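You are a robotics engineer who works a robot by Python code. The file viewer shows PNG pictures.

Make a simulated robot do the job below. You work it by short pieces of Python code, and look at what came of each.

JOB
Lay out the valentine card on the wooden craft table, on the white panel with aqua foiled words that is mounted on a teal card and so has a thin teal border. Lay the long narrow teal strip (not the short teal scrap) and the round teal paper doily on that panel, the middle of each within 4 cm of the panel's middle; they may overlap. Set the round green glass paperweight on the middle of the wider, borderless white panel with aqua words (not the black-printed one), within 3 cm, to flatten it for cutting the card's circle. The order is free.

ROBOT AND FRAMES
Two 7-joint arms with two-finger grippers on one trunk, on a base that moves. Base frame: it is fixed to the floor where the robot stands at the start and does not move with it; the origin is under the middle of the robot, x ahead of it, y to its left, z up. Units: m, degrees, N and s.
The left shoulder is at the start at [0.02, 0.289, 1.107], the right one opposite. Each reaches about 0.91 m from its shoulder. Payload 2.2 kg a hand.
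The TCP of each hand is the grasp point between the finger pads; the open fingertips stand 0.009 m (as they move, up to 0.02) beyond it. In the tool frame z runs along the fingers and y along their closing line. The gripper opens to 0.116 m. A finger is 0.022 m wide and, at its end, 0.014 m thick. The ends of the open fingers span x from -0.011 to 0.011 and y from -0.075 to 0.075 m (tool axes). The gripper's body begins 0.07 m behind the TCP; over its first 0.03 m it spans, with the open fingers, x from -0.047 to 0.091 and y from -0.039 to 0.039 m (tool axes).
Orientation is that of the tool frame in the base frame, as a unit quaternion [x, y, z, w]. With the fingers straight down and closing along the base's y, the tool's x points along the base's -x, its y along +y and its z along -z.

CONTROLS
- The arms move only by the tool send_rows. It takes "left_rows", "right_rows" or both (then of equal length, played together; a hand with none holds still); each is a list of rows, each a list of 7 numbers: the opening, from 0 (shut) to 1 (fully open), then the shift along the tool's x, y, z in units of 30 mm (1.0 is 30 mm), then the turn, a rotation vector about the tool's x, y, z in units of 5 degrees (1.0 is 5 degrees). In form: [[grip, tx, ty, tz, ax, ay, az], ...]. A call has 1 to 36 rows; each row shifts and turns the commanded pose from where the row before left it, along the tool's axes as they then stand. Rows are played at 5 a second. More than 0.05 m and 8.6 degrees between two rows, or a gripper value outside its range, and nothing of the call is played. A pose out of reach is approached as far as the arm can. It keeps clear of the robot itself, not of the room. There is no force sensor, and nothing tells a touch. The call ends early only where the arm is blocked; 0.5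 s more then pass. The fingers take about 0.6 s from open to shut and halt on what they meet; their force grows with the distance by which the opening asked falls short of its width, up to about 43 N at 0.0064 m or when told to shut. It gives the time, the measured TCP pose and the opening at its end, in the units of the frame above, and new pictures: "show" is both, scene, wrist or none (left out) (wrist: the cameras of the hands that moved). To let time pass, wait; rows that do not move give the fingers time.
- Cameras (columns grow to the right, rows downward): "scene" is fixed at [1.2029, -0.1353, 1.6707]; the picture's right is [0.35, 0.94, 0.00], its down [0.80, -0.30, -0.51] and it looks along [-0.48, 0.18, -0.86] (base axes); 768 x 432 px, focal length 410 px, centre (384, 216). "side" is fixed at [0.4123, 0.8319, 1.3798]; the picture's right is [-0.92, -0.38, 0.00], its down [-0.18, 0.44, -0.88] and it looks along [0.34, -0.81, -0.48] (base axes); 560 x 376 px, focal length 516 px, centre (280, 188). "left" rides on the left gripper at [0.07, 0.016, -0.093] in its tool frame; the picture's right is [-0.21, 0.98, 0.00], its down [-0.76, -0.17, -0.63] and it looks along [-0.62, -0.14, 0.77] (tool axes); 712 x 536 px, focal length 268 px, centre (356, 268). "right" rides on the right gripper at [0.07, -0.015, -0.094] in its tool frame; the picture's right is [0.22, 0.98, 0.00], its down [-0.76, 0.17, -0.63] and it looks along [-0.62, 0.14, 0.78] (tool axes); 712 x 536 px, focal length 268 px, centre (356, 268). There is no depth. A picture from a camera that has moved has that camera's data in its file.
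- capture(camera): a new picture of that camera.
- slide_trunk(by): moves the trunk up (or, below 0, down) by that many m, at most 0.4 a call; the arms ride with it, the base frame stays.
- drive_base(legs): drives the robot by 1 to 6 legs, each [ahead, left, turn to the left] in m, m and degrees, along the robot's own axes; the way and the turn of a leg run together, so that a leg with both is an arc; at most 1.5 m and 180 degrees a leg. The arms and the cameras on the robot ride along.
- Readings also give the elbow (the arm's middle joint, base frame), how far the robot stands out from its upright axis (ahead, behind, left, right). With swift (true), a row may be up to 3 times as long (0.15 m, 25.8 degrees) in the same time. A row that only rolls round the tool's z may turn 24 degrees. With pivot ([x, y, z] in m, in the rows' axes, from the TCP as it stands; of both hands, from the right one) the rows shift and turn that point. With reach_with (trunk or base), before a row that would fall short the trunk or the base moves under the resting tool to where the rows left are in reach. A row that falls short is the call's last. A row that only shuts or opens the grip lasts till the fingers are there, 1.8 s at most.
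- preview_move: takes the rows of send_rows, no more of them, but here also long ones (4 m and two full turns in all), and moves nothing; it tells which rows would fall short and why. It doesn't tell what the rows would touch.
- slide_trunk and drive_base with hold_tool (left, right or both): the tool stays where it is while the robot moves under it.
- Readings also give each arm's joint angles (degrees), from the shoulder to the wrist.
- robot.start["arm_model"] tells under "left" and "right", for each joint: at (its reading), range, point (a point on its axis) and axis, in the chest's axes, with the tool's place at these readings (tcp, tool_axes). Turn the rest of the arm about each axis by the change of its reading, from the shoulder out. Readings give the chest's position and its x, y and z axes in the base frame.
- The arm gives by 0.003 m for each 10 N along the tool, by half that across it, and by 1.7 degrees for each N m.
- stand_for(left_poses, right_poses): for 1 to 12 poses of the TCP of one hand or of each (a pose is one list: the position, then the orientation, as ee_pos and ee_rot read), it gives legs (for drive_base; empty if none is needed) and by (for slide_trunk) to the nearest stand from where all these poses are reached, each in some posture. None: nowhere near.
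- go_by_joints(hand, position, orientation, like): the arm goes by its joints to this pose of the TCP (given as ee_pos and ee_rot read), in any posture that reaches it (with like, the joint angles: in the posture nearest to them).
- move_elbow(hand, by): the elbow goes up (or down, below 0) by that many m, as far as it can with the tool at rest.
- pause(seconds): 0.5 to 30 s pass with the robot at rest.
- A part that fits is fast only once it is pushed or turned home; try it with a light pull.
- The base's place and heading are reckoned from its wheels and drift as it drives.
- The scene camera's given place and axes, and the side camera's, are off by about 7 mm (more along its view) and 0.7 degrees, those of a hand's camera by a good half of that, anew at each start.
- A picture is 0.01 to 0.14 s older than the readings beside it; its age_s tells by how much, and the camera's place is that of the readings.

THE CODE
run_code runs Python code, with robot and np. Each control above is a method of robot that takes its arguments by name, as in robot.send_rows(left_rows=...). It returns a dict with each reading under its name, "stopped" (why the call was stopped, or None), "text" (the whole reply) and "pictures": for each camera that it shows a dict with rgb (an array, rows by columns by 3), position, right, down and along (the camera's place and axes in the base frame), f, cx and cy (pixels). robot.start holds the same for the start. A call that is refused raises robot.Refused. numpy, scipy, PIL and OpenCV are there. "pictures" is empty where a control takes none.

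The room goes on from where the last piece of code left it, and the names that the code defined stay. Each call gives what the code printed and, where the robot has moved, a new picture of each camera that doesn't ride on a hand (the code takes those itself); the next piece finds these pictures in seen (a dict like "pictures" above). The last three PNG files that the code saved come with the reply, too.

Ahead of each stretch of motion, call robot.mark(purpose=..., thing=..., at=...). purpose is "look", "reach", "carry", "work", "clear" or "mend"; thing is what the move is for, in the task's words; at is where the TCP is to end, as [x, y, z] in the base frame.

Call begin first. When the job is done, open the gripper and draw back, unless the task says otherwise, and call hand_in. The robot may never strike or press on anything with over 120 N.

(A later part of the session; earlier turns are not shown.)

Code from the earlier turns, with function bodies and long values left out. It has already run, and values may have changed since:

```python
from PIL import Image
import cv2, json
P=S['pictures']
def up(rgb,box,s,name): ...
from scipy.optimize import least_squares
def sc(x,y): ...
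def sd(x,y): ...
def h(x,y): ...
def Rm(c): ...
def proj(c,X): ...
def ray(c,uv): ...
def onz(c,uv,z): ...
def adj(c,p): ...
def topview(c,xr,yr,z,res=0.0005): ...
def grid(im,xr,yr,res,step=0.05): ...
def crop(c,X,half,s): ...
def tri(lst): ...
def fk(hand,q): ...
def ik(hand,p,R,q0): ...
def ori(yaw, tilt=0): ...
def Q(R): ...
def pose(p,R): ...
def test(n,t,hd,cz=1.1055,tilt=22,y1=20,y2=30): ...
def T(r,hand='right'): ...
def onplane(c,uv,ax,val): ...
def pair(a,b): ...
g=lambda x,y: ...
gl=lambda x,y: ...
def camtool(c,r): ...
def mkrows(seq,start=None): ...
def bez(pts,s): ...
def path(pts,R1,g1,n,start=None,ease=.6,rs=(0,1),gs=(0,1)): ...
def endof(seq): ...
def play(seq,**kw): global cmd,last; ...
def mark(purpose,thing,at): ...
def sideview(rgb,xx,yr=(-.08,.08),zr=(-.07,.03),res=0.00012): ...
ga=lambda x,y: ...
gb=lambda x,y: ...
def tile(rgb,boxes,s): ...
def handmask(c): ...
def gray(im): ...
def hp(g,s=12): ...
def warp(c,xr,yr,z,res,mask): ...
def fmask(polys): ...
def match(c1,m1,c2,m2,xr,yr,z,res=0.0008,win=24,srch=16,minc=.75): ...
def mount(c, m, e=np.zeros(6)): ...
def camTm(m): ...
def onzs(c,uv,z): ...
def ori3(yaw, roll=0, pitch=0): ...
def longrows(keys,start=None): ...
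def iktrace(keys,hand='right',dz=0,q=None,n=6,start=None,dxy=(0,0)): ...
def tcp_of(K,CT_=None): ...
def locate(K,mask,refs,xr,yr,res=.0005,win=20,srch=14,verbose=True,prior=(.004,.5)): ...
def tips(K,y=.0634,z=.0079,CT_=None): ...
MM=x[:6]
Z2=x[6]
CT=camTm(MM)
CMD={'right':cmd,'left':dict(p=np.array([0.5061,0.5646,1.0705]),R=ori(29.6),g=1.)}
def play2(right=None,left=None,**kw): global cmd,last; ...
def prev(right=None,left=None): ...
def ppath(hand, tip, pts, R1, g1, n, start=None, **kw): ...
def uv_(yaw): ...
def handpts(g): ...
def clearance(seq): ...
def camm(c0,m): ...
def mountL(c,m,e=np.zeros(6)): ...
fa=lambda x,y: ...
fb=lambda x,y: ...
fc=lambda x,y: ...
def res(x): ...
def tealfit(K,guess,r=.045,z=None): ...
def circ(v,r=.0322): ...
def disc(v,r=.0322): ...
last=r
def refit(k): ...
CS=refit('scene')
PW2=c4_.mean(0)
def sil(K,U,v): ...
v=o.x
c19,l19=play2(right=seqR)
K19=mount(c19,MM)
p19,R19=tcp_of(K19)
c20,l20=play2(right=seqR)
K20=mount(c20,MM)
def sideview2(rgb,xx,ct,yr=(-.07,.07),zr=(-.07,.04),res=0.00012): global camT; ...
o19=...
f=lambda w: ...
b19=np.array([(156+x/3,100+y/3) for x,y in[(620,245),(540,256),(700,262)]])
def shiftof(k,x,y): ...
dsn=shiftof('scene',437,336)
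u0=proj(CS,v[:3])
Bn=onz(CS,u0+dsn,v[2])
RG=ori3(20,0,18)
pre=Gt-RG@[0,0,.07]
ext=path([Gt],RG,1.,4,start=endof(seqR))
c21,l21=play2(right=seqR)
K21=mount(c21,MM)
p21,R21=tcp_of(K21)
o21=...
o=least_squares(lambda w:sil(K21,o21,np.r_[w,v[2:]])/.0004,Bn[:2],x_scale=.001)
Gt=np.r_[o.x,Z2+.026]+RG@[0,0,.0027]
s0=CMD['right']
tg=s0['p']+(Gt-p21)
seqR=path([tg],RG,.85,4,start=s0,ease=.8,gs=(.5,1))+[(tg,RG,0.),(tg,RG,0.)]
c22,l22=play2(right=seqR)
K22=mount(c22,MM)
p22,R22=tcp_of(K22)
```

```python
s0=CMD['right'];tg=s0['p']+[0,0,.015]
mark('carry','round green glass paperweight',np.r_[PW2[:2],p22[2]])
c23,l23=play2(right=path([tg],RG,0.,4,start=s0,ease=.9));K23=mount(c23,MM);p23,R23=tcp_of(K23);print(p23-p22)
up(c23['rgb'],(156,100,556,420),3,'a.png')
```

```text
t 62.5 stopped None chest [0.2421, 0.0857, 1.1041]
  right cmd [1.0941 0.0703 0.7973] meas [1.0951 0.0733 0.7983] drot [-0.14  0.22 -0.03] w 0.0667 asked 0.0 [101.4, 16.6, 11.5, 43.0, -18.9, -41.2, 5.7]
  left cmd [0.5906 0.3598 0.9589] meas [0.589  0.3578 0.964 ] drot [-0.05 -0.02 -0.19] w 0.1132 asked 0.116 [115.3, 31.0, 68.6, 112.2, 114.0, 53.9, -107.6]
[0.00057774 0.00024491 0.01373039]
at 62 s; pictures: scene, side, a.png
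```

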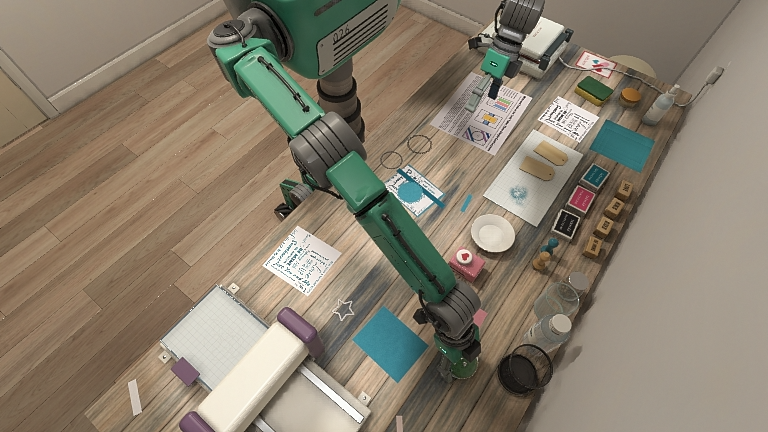

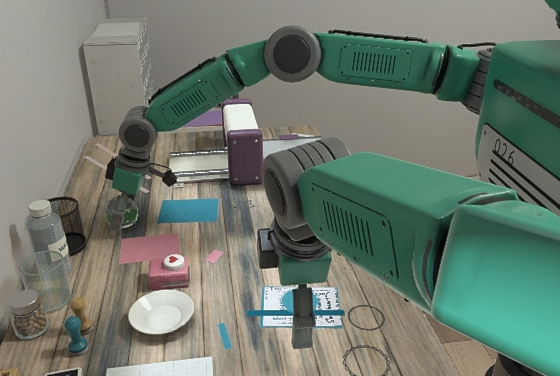

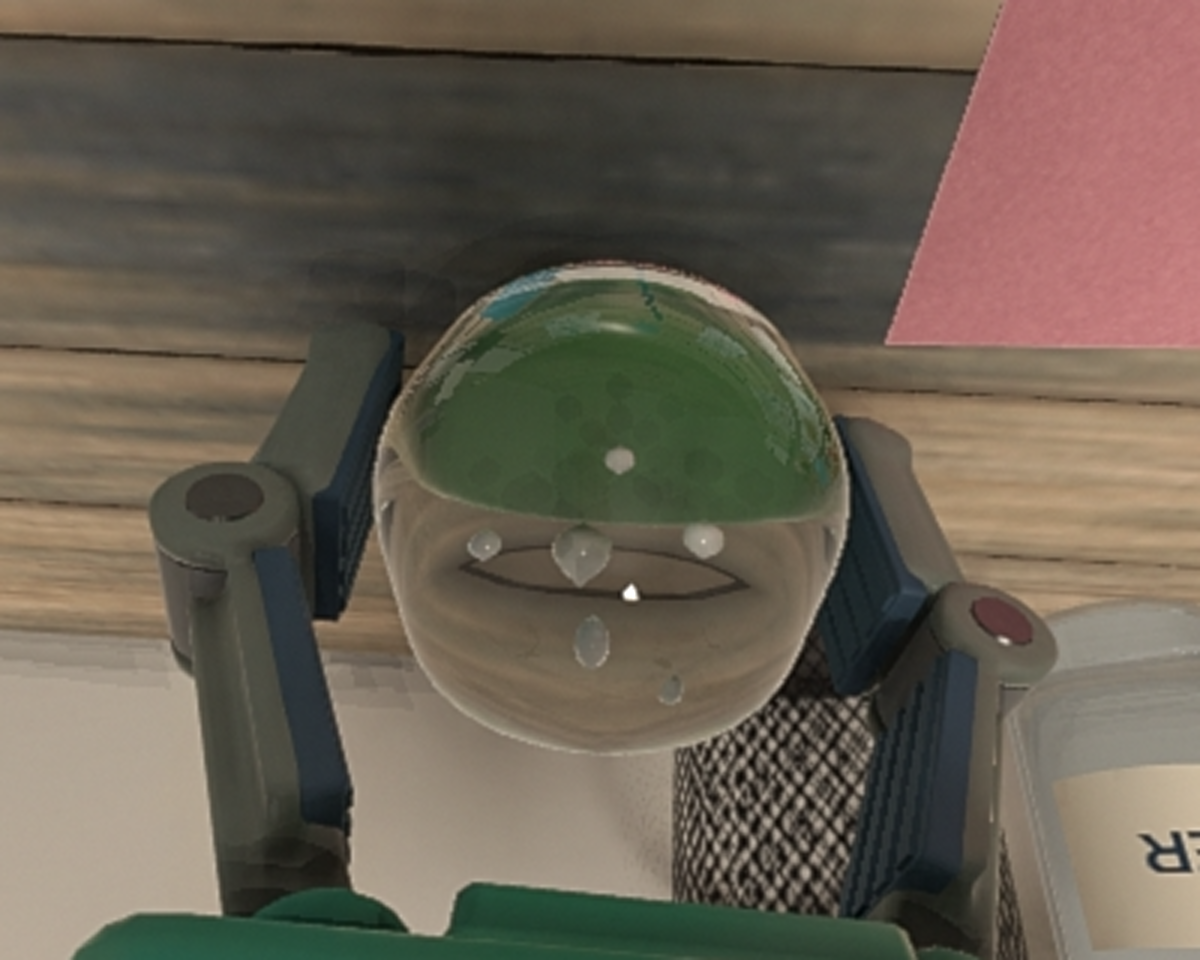

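```python
s0=CMD['right'];RG2=ori3(43,0,18);zg=p22[2]
sh20=onz(K20,h(1191,210),Z2),onz(K20,h(486,458),Z2);PW2n=(sh20[0]+sh20[1])/2;print(PW2n,PW2)
tg=np.r_[PW2n[:2]-[.0015,.0015],s0['p'][2]+.002]
seqR=path([s0['p']+[-.05,-.035,.025],tg+[.05,.035,.025],tg],RG2,0.,18,start=s0,ease=.9,rs=(.1,.95))
prev(seqR)
c24,l24=play2(right=seqR);K24=mount(c24,MM);p24,R24=tcp_of(K24);print(p24,zg)
up(c24['rgb'],(0,0,712,536),2,'a.png')
```

```text
[ 0.73943095 -0.17061455  0.76081631] [ 0.73875073 -0.16929374  0.76081631]
every row is in reach
t 67.0 stopped None chest [0.2408, 0.0853, 1.1057]
  right cmd [ 0.7379 -0.1721  0.7993] meas [ 0.7384 -0.1703  0.7994] drot [-0.25 -0.16  0.15] w 0.0667 asked 0.0 [142.5, 29.0, -30.9, 137.0, -46.1, 19.4, -9.1]
  left cmd [0.5906 0.3598 0.9589] meas [0.589  0.3577 0.9639] drot [-0.05 -0.02 -0.19] w 0.1132 asked 0.116 [115.1, 31.0, 68.6, 111.8, 114.1, 54.1, -108.0]
[ 0.73894974 -0.17115212  0.79831719] 0.7838110637960821
at 67 s; pictures: scene, side, a.png
```

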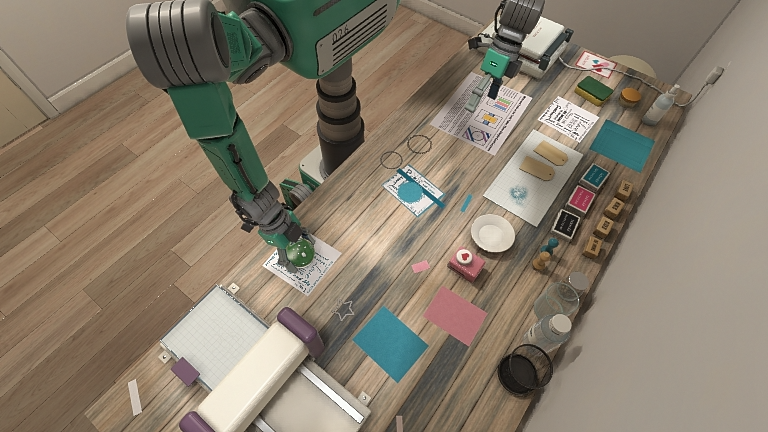

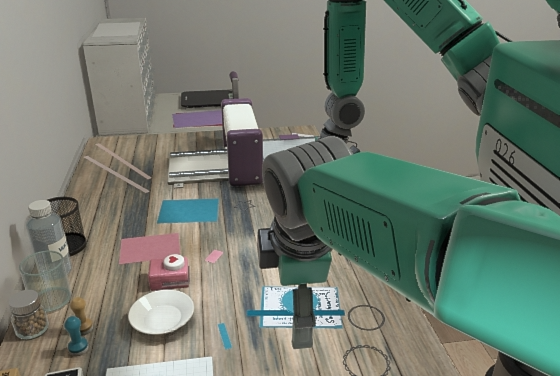

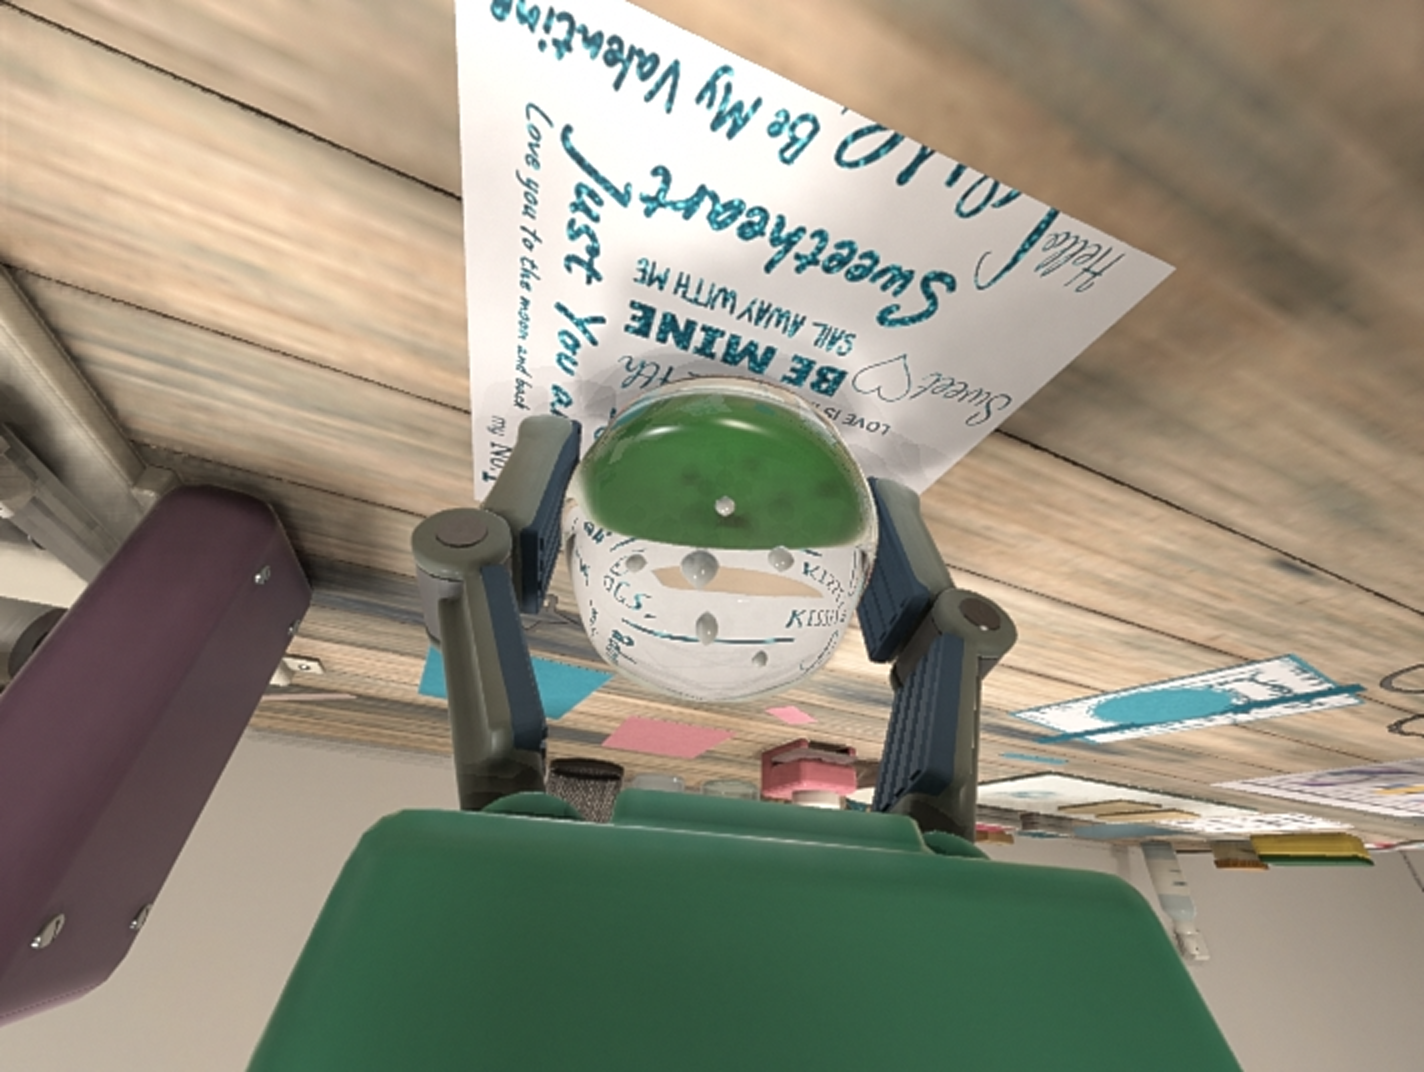

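```python
s0=CMD['right'];tg=s0['p']+[0,0,-.0165]
c25,l25=play2(right=path([tg],RG2,0.,4,start=s0,ease=.9));K25=mount(c25,MM);p25,R25=tcp_of(K25);print(p25,zg,p25-p24)
print(onz(K24,h(1176,267),Z2))
up(c25['rgb'],(0,0,712,536),2,'a.png')
```

```text
t 68.2 stopped None chest [0.2404, 0.0857, 1.1058]
  right cmd [ 0.7379 -0.1721  0.7828] meas [ 0.7384 -0.1676  0.784 ] drot [-0.22 -0.26  0.04] w 0.0667 asked 0.0 [138.7, 28.9, -29.6, 136.2, -44.6, 22.1, -9.8]
  left cmd [0.5906 0.3598 0.9589] meas [0.5886 0.3579 0.9641] drot [-0.01 -0.11 -0.06] w 0.1132 asked 0.116 [115.1, 31.0, 68.6, 111.8, 114.1, 54.1, -108.0]
[ 0.73805668 -0.16822077  0.78336038] 0.7838110637960821 [-0.00089307  0.00293135 -0.0149568 ]
[ 0.64440264 -0.15796917  0.76081631]
at 68 s; pictures: scene, side, a.png
```

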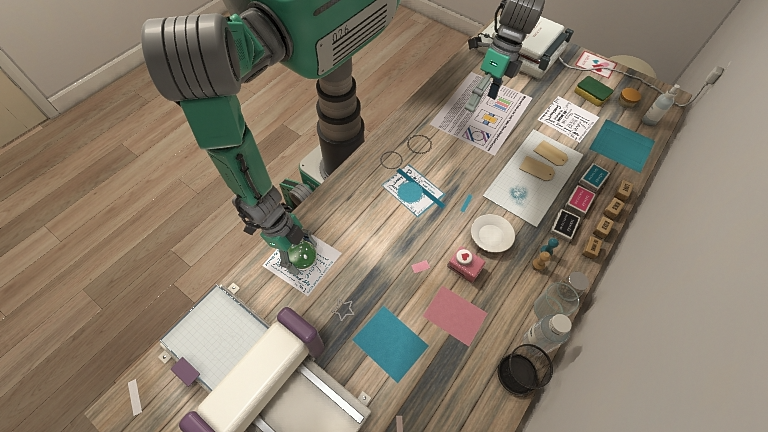

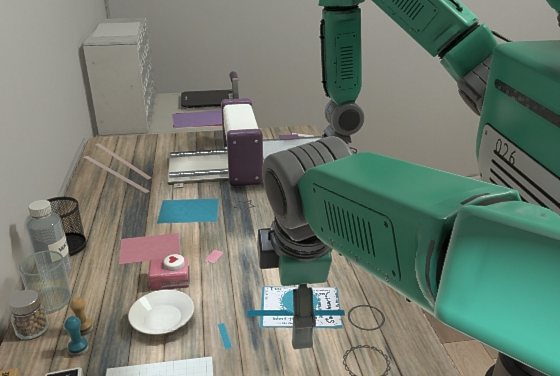

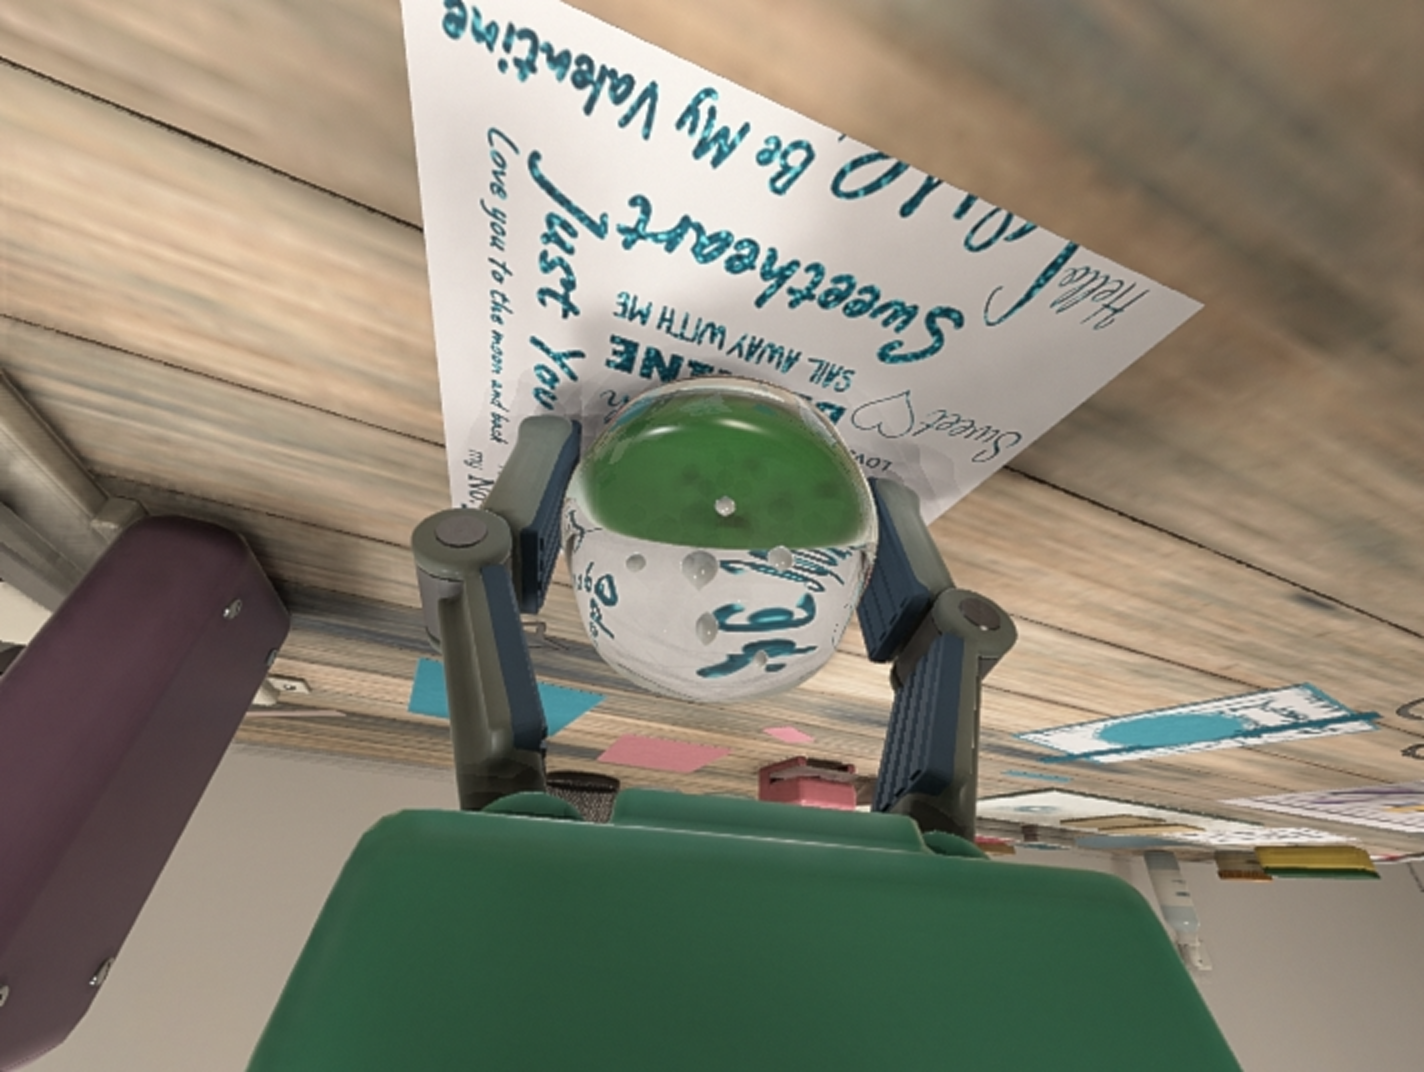

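```python
s0=CMD['right']
op=[(s0['p'],s0['R'],.92)]
seqR=path([s0['p']+[-.003,-.003,.09],s0['p']+[.03,0,.18]],ori3(38,0,0),1.,7,start=endof(op),ease=.7,rs=(.2,1))
prev(op+seqR)
mark('clear','round green glass paperweight',seqR[-1][0])
c26,l26=play2(right=op+seqR);K26=mount(c26,MM)
up(c26['rgb'],(0,0,712,536),2,'a.png')
```

```text
every row is in reach
t 70.7 stopped None chest [0.2409, 0.0853, 1.1057]
  right cmd [ 0.7679 -0.1721  0.9628] meas [ 0.7691 -0.1682  0.9625] drot [-0.1  -0.4  -0.17] w 0.1145 asked 0.116 [170.3, 26.1, -22.4, 126.2, -32.6, -38.1, -10.2]
  left cmd [0.5906 0.3598 0.9589] meas [0.5886 0.3577 0.9639] drot [-0.05 -0.02 -0.19] w 0.1132 asked 0.116 [115.0, 30.9, 68.6, 111.7, 114.1, 54.0, -108.0]
at 71 s; pictures: scene, side, a.png
```

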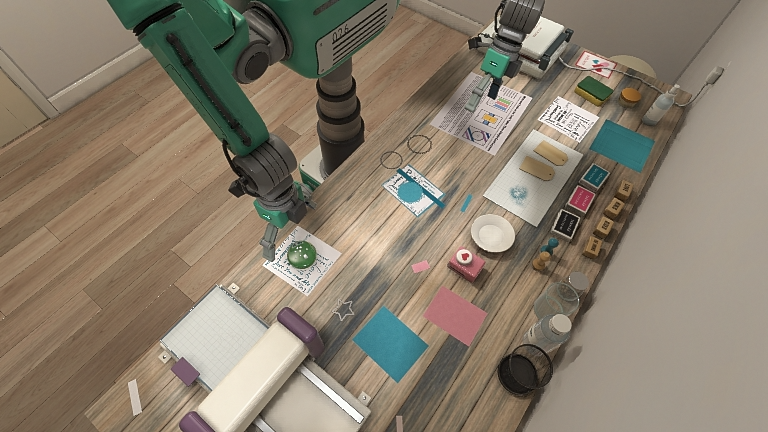

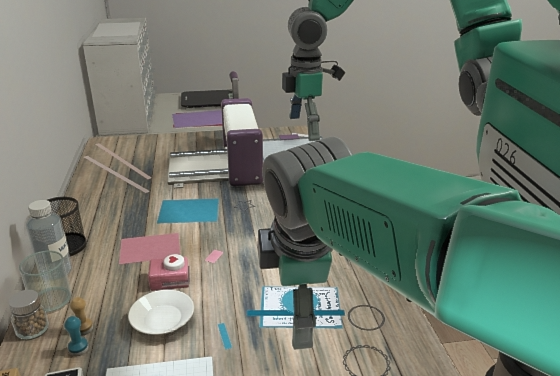

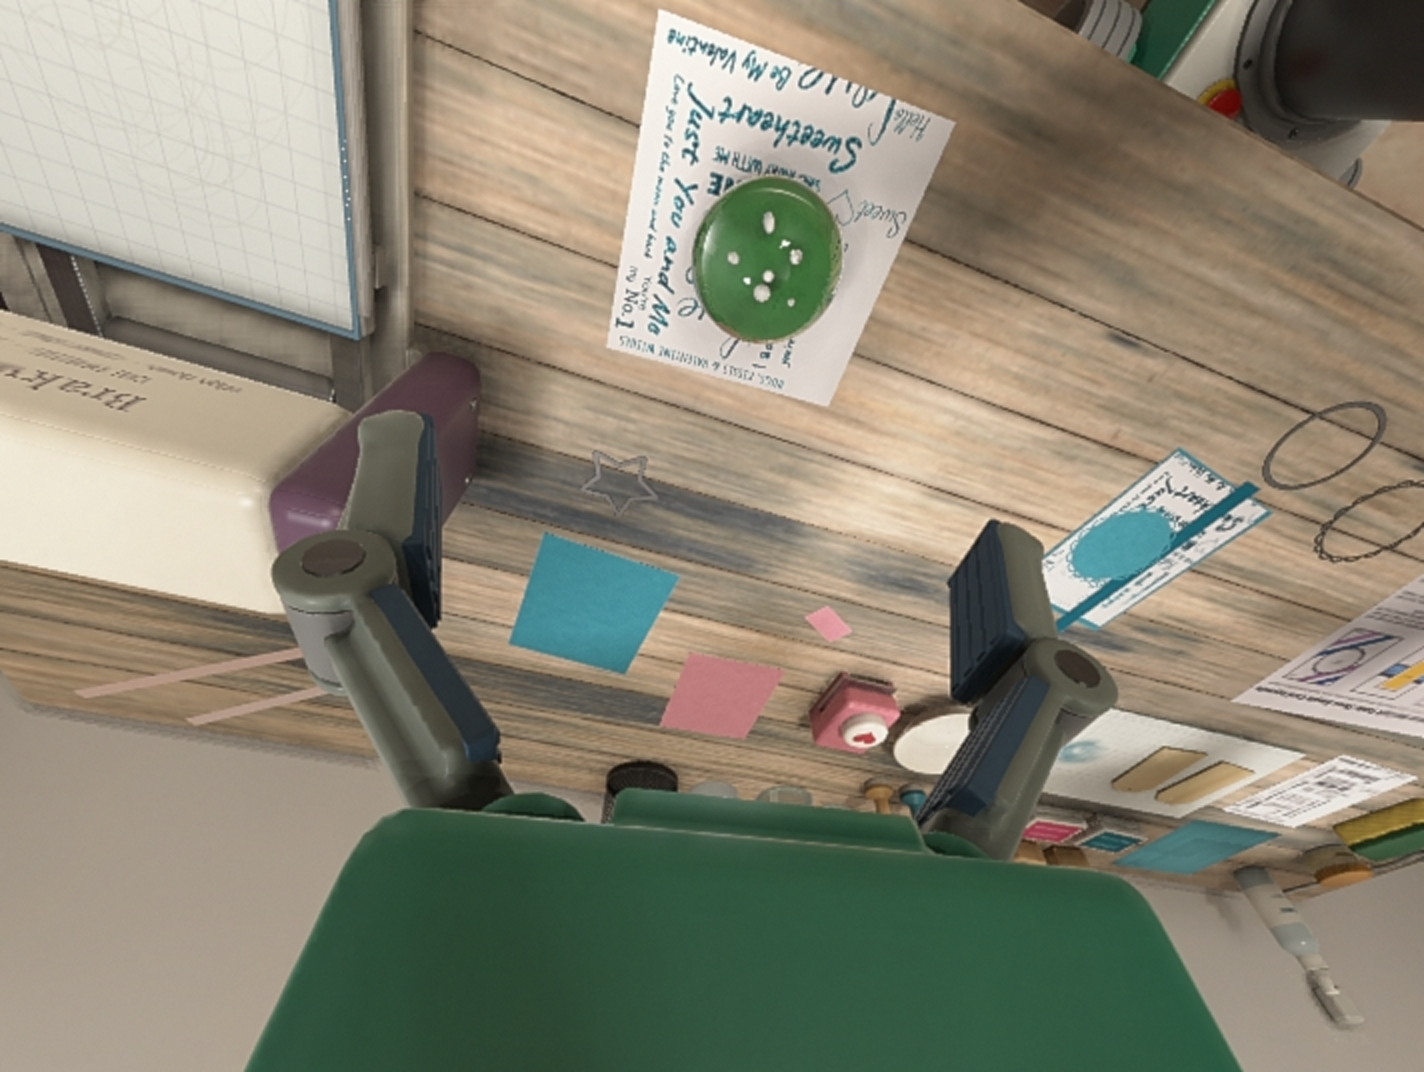

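```python
pc2=np.mean([onz(K26,h(*u),Z2) for u in[(659,10),(955,123),(829,406),(607,348)]],0)
bc=onz(K26,h(767,260),Z2+.026);print('paperweight off',np.linalg.norm((bc-pc2)[:2]))
Sn=dict(CS);Sn['rgb']=seen['scene']['rgb']
xr=(0.5,0.9);yr=(-0.3,0.3)
Image.fromarray(grid(topview(Sn,xr,yr,Z2,0.0005),xr,yr,0.0005)).save('a.png')
d=np.abs(cv2.GaussianBlur(seen['scene']['rgb'],(0,0),1).astype('f4')-cv2.GaussianBlur(P['scene']['rgb'],(0,0),1).astype('f4')).max(2)
Image.fromarray(cv2.resize(np.clip(d*3,0,255).astype('u1'),None,fx=2,fy=2)).save('b.png')
```

```text
paperweight off 0.0010204173636883397
at 71 s; pictures: a.png, b.png
```

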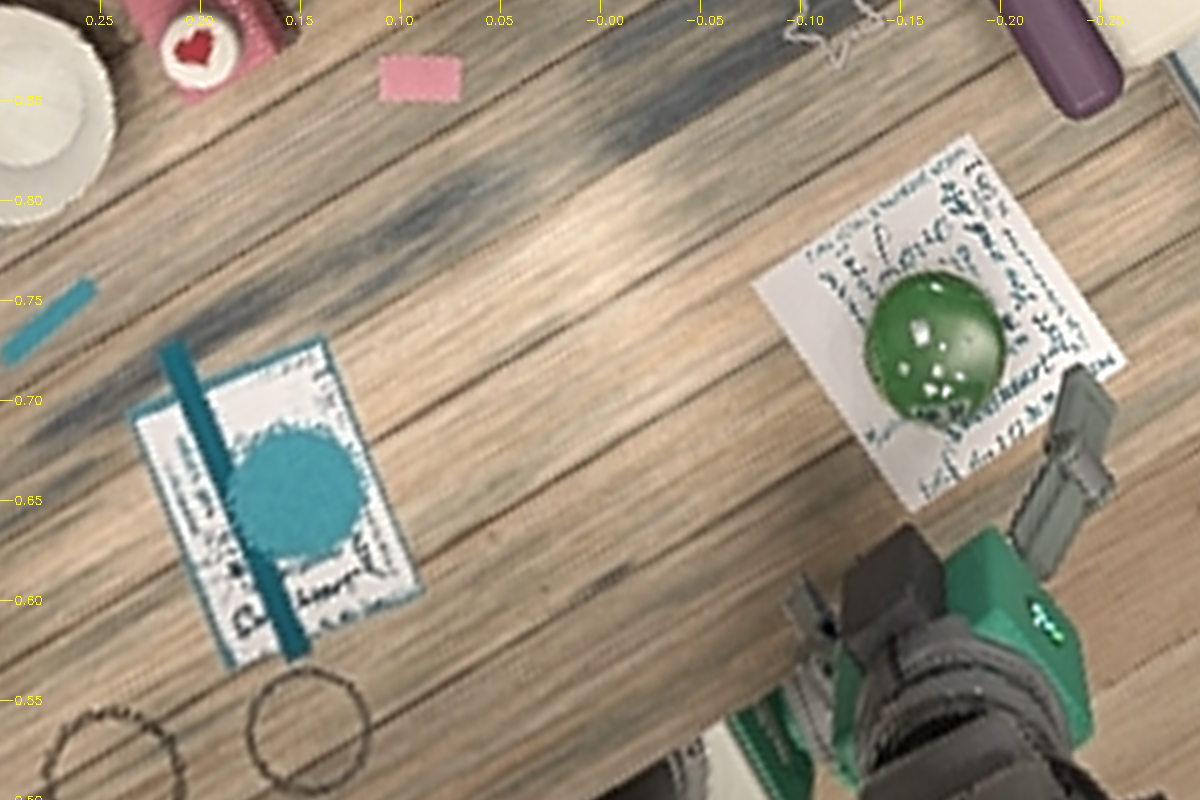

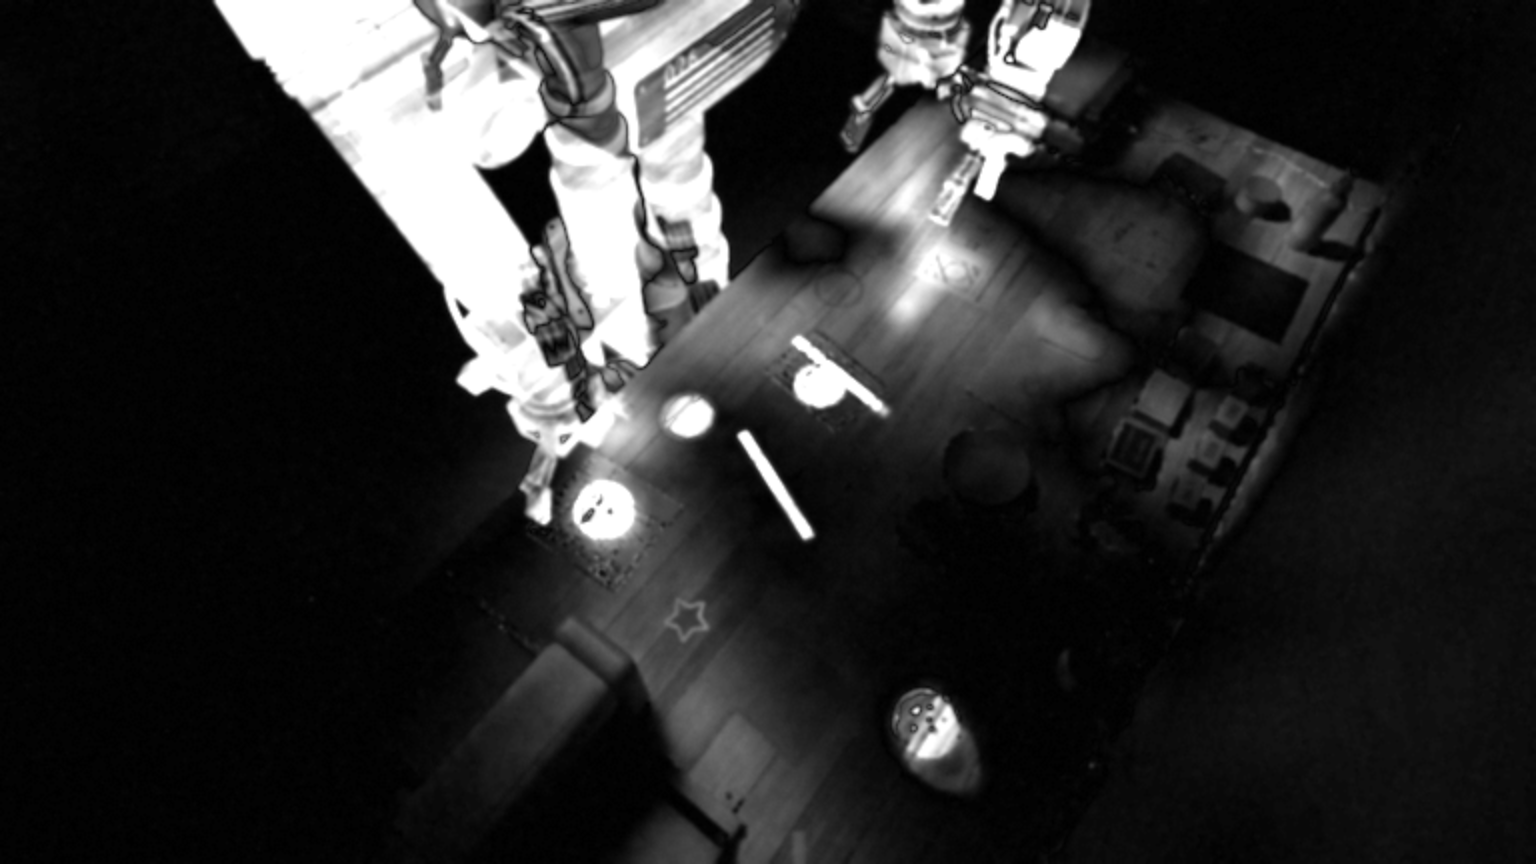

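Request:
hand_in()

```text
Handed in.
```

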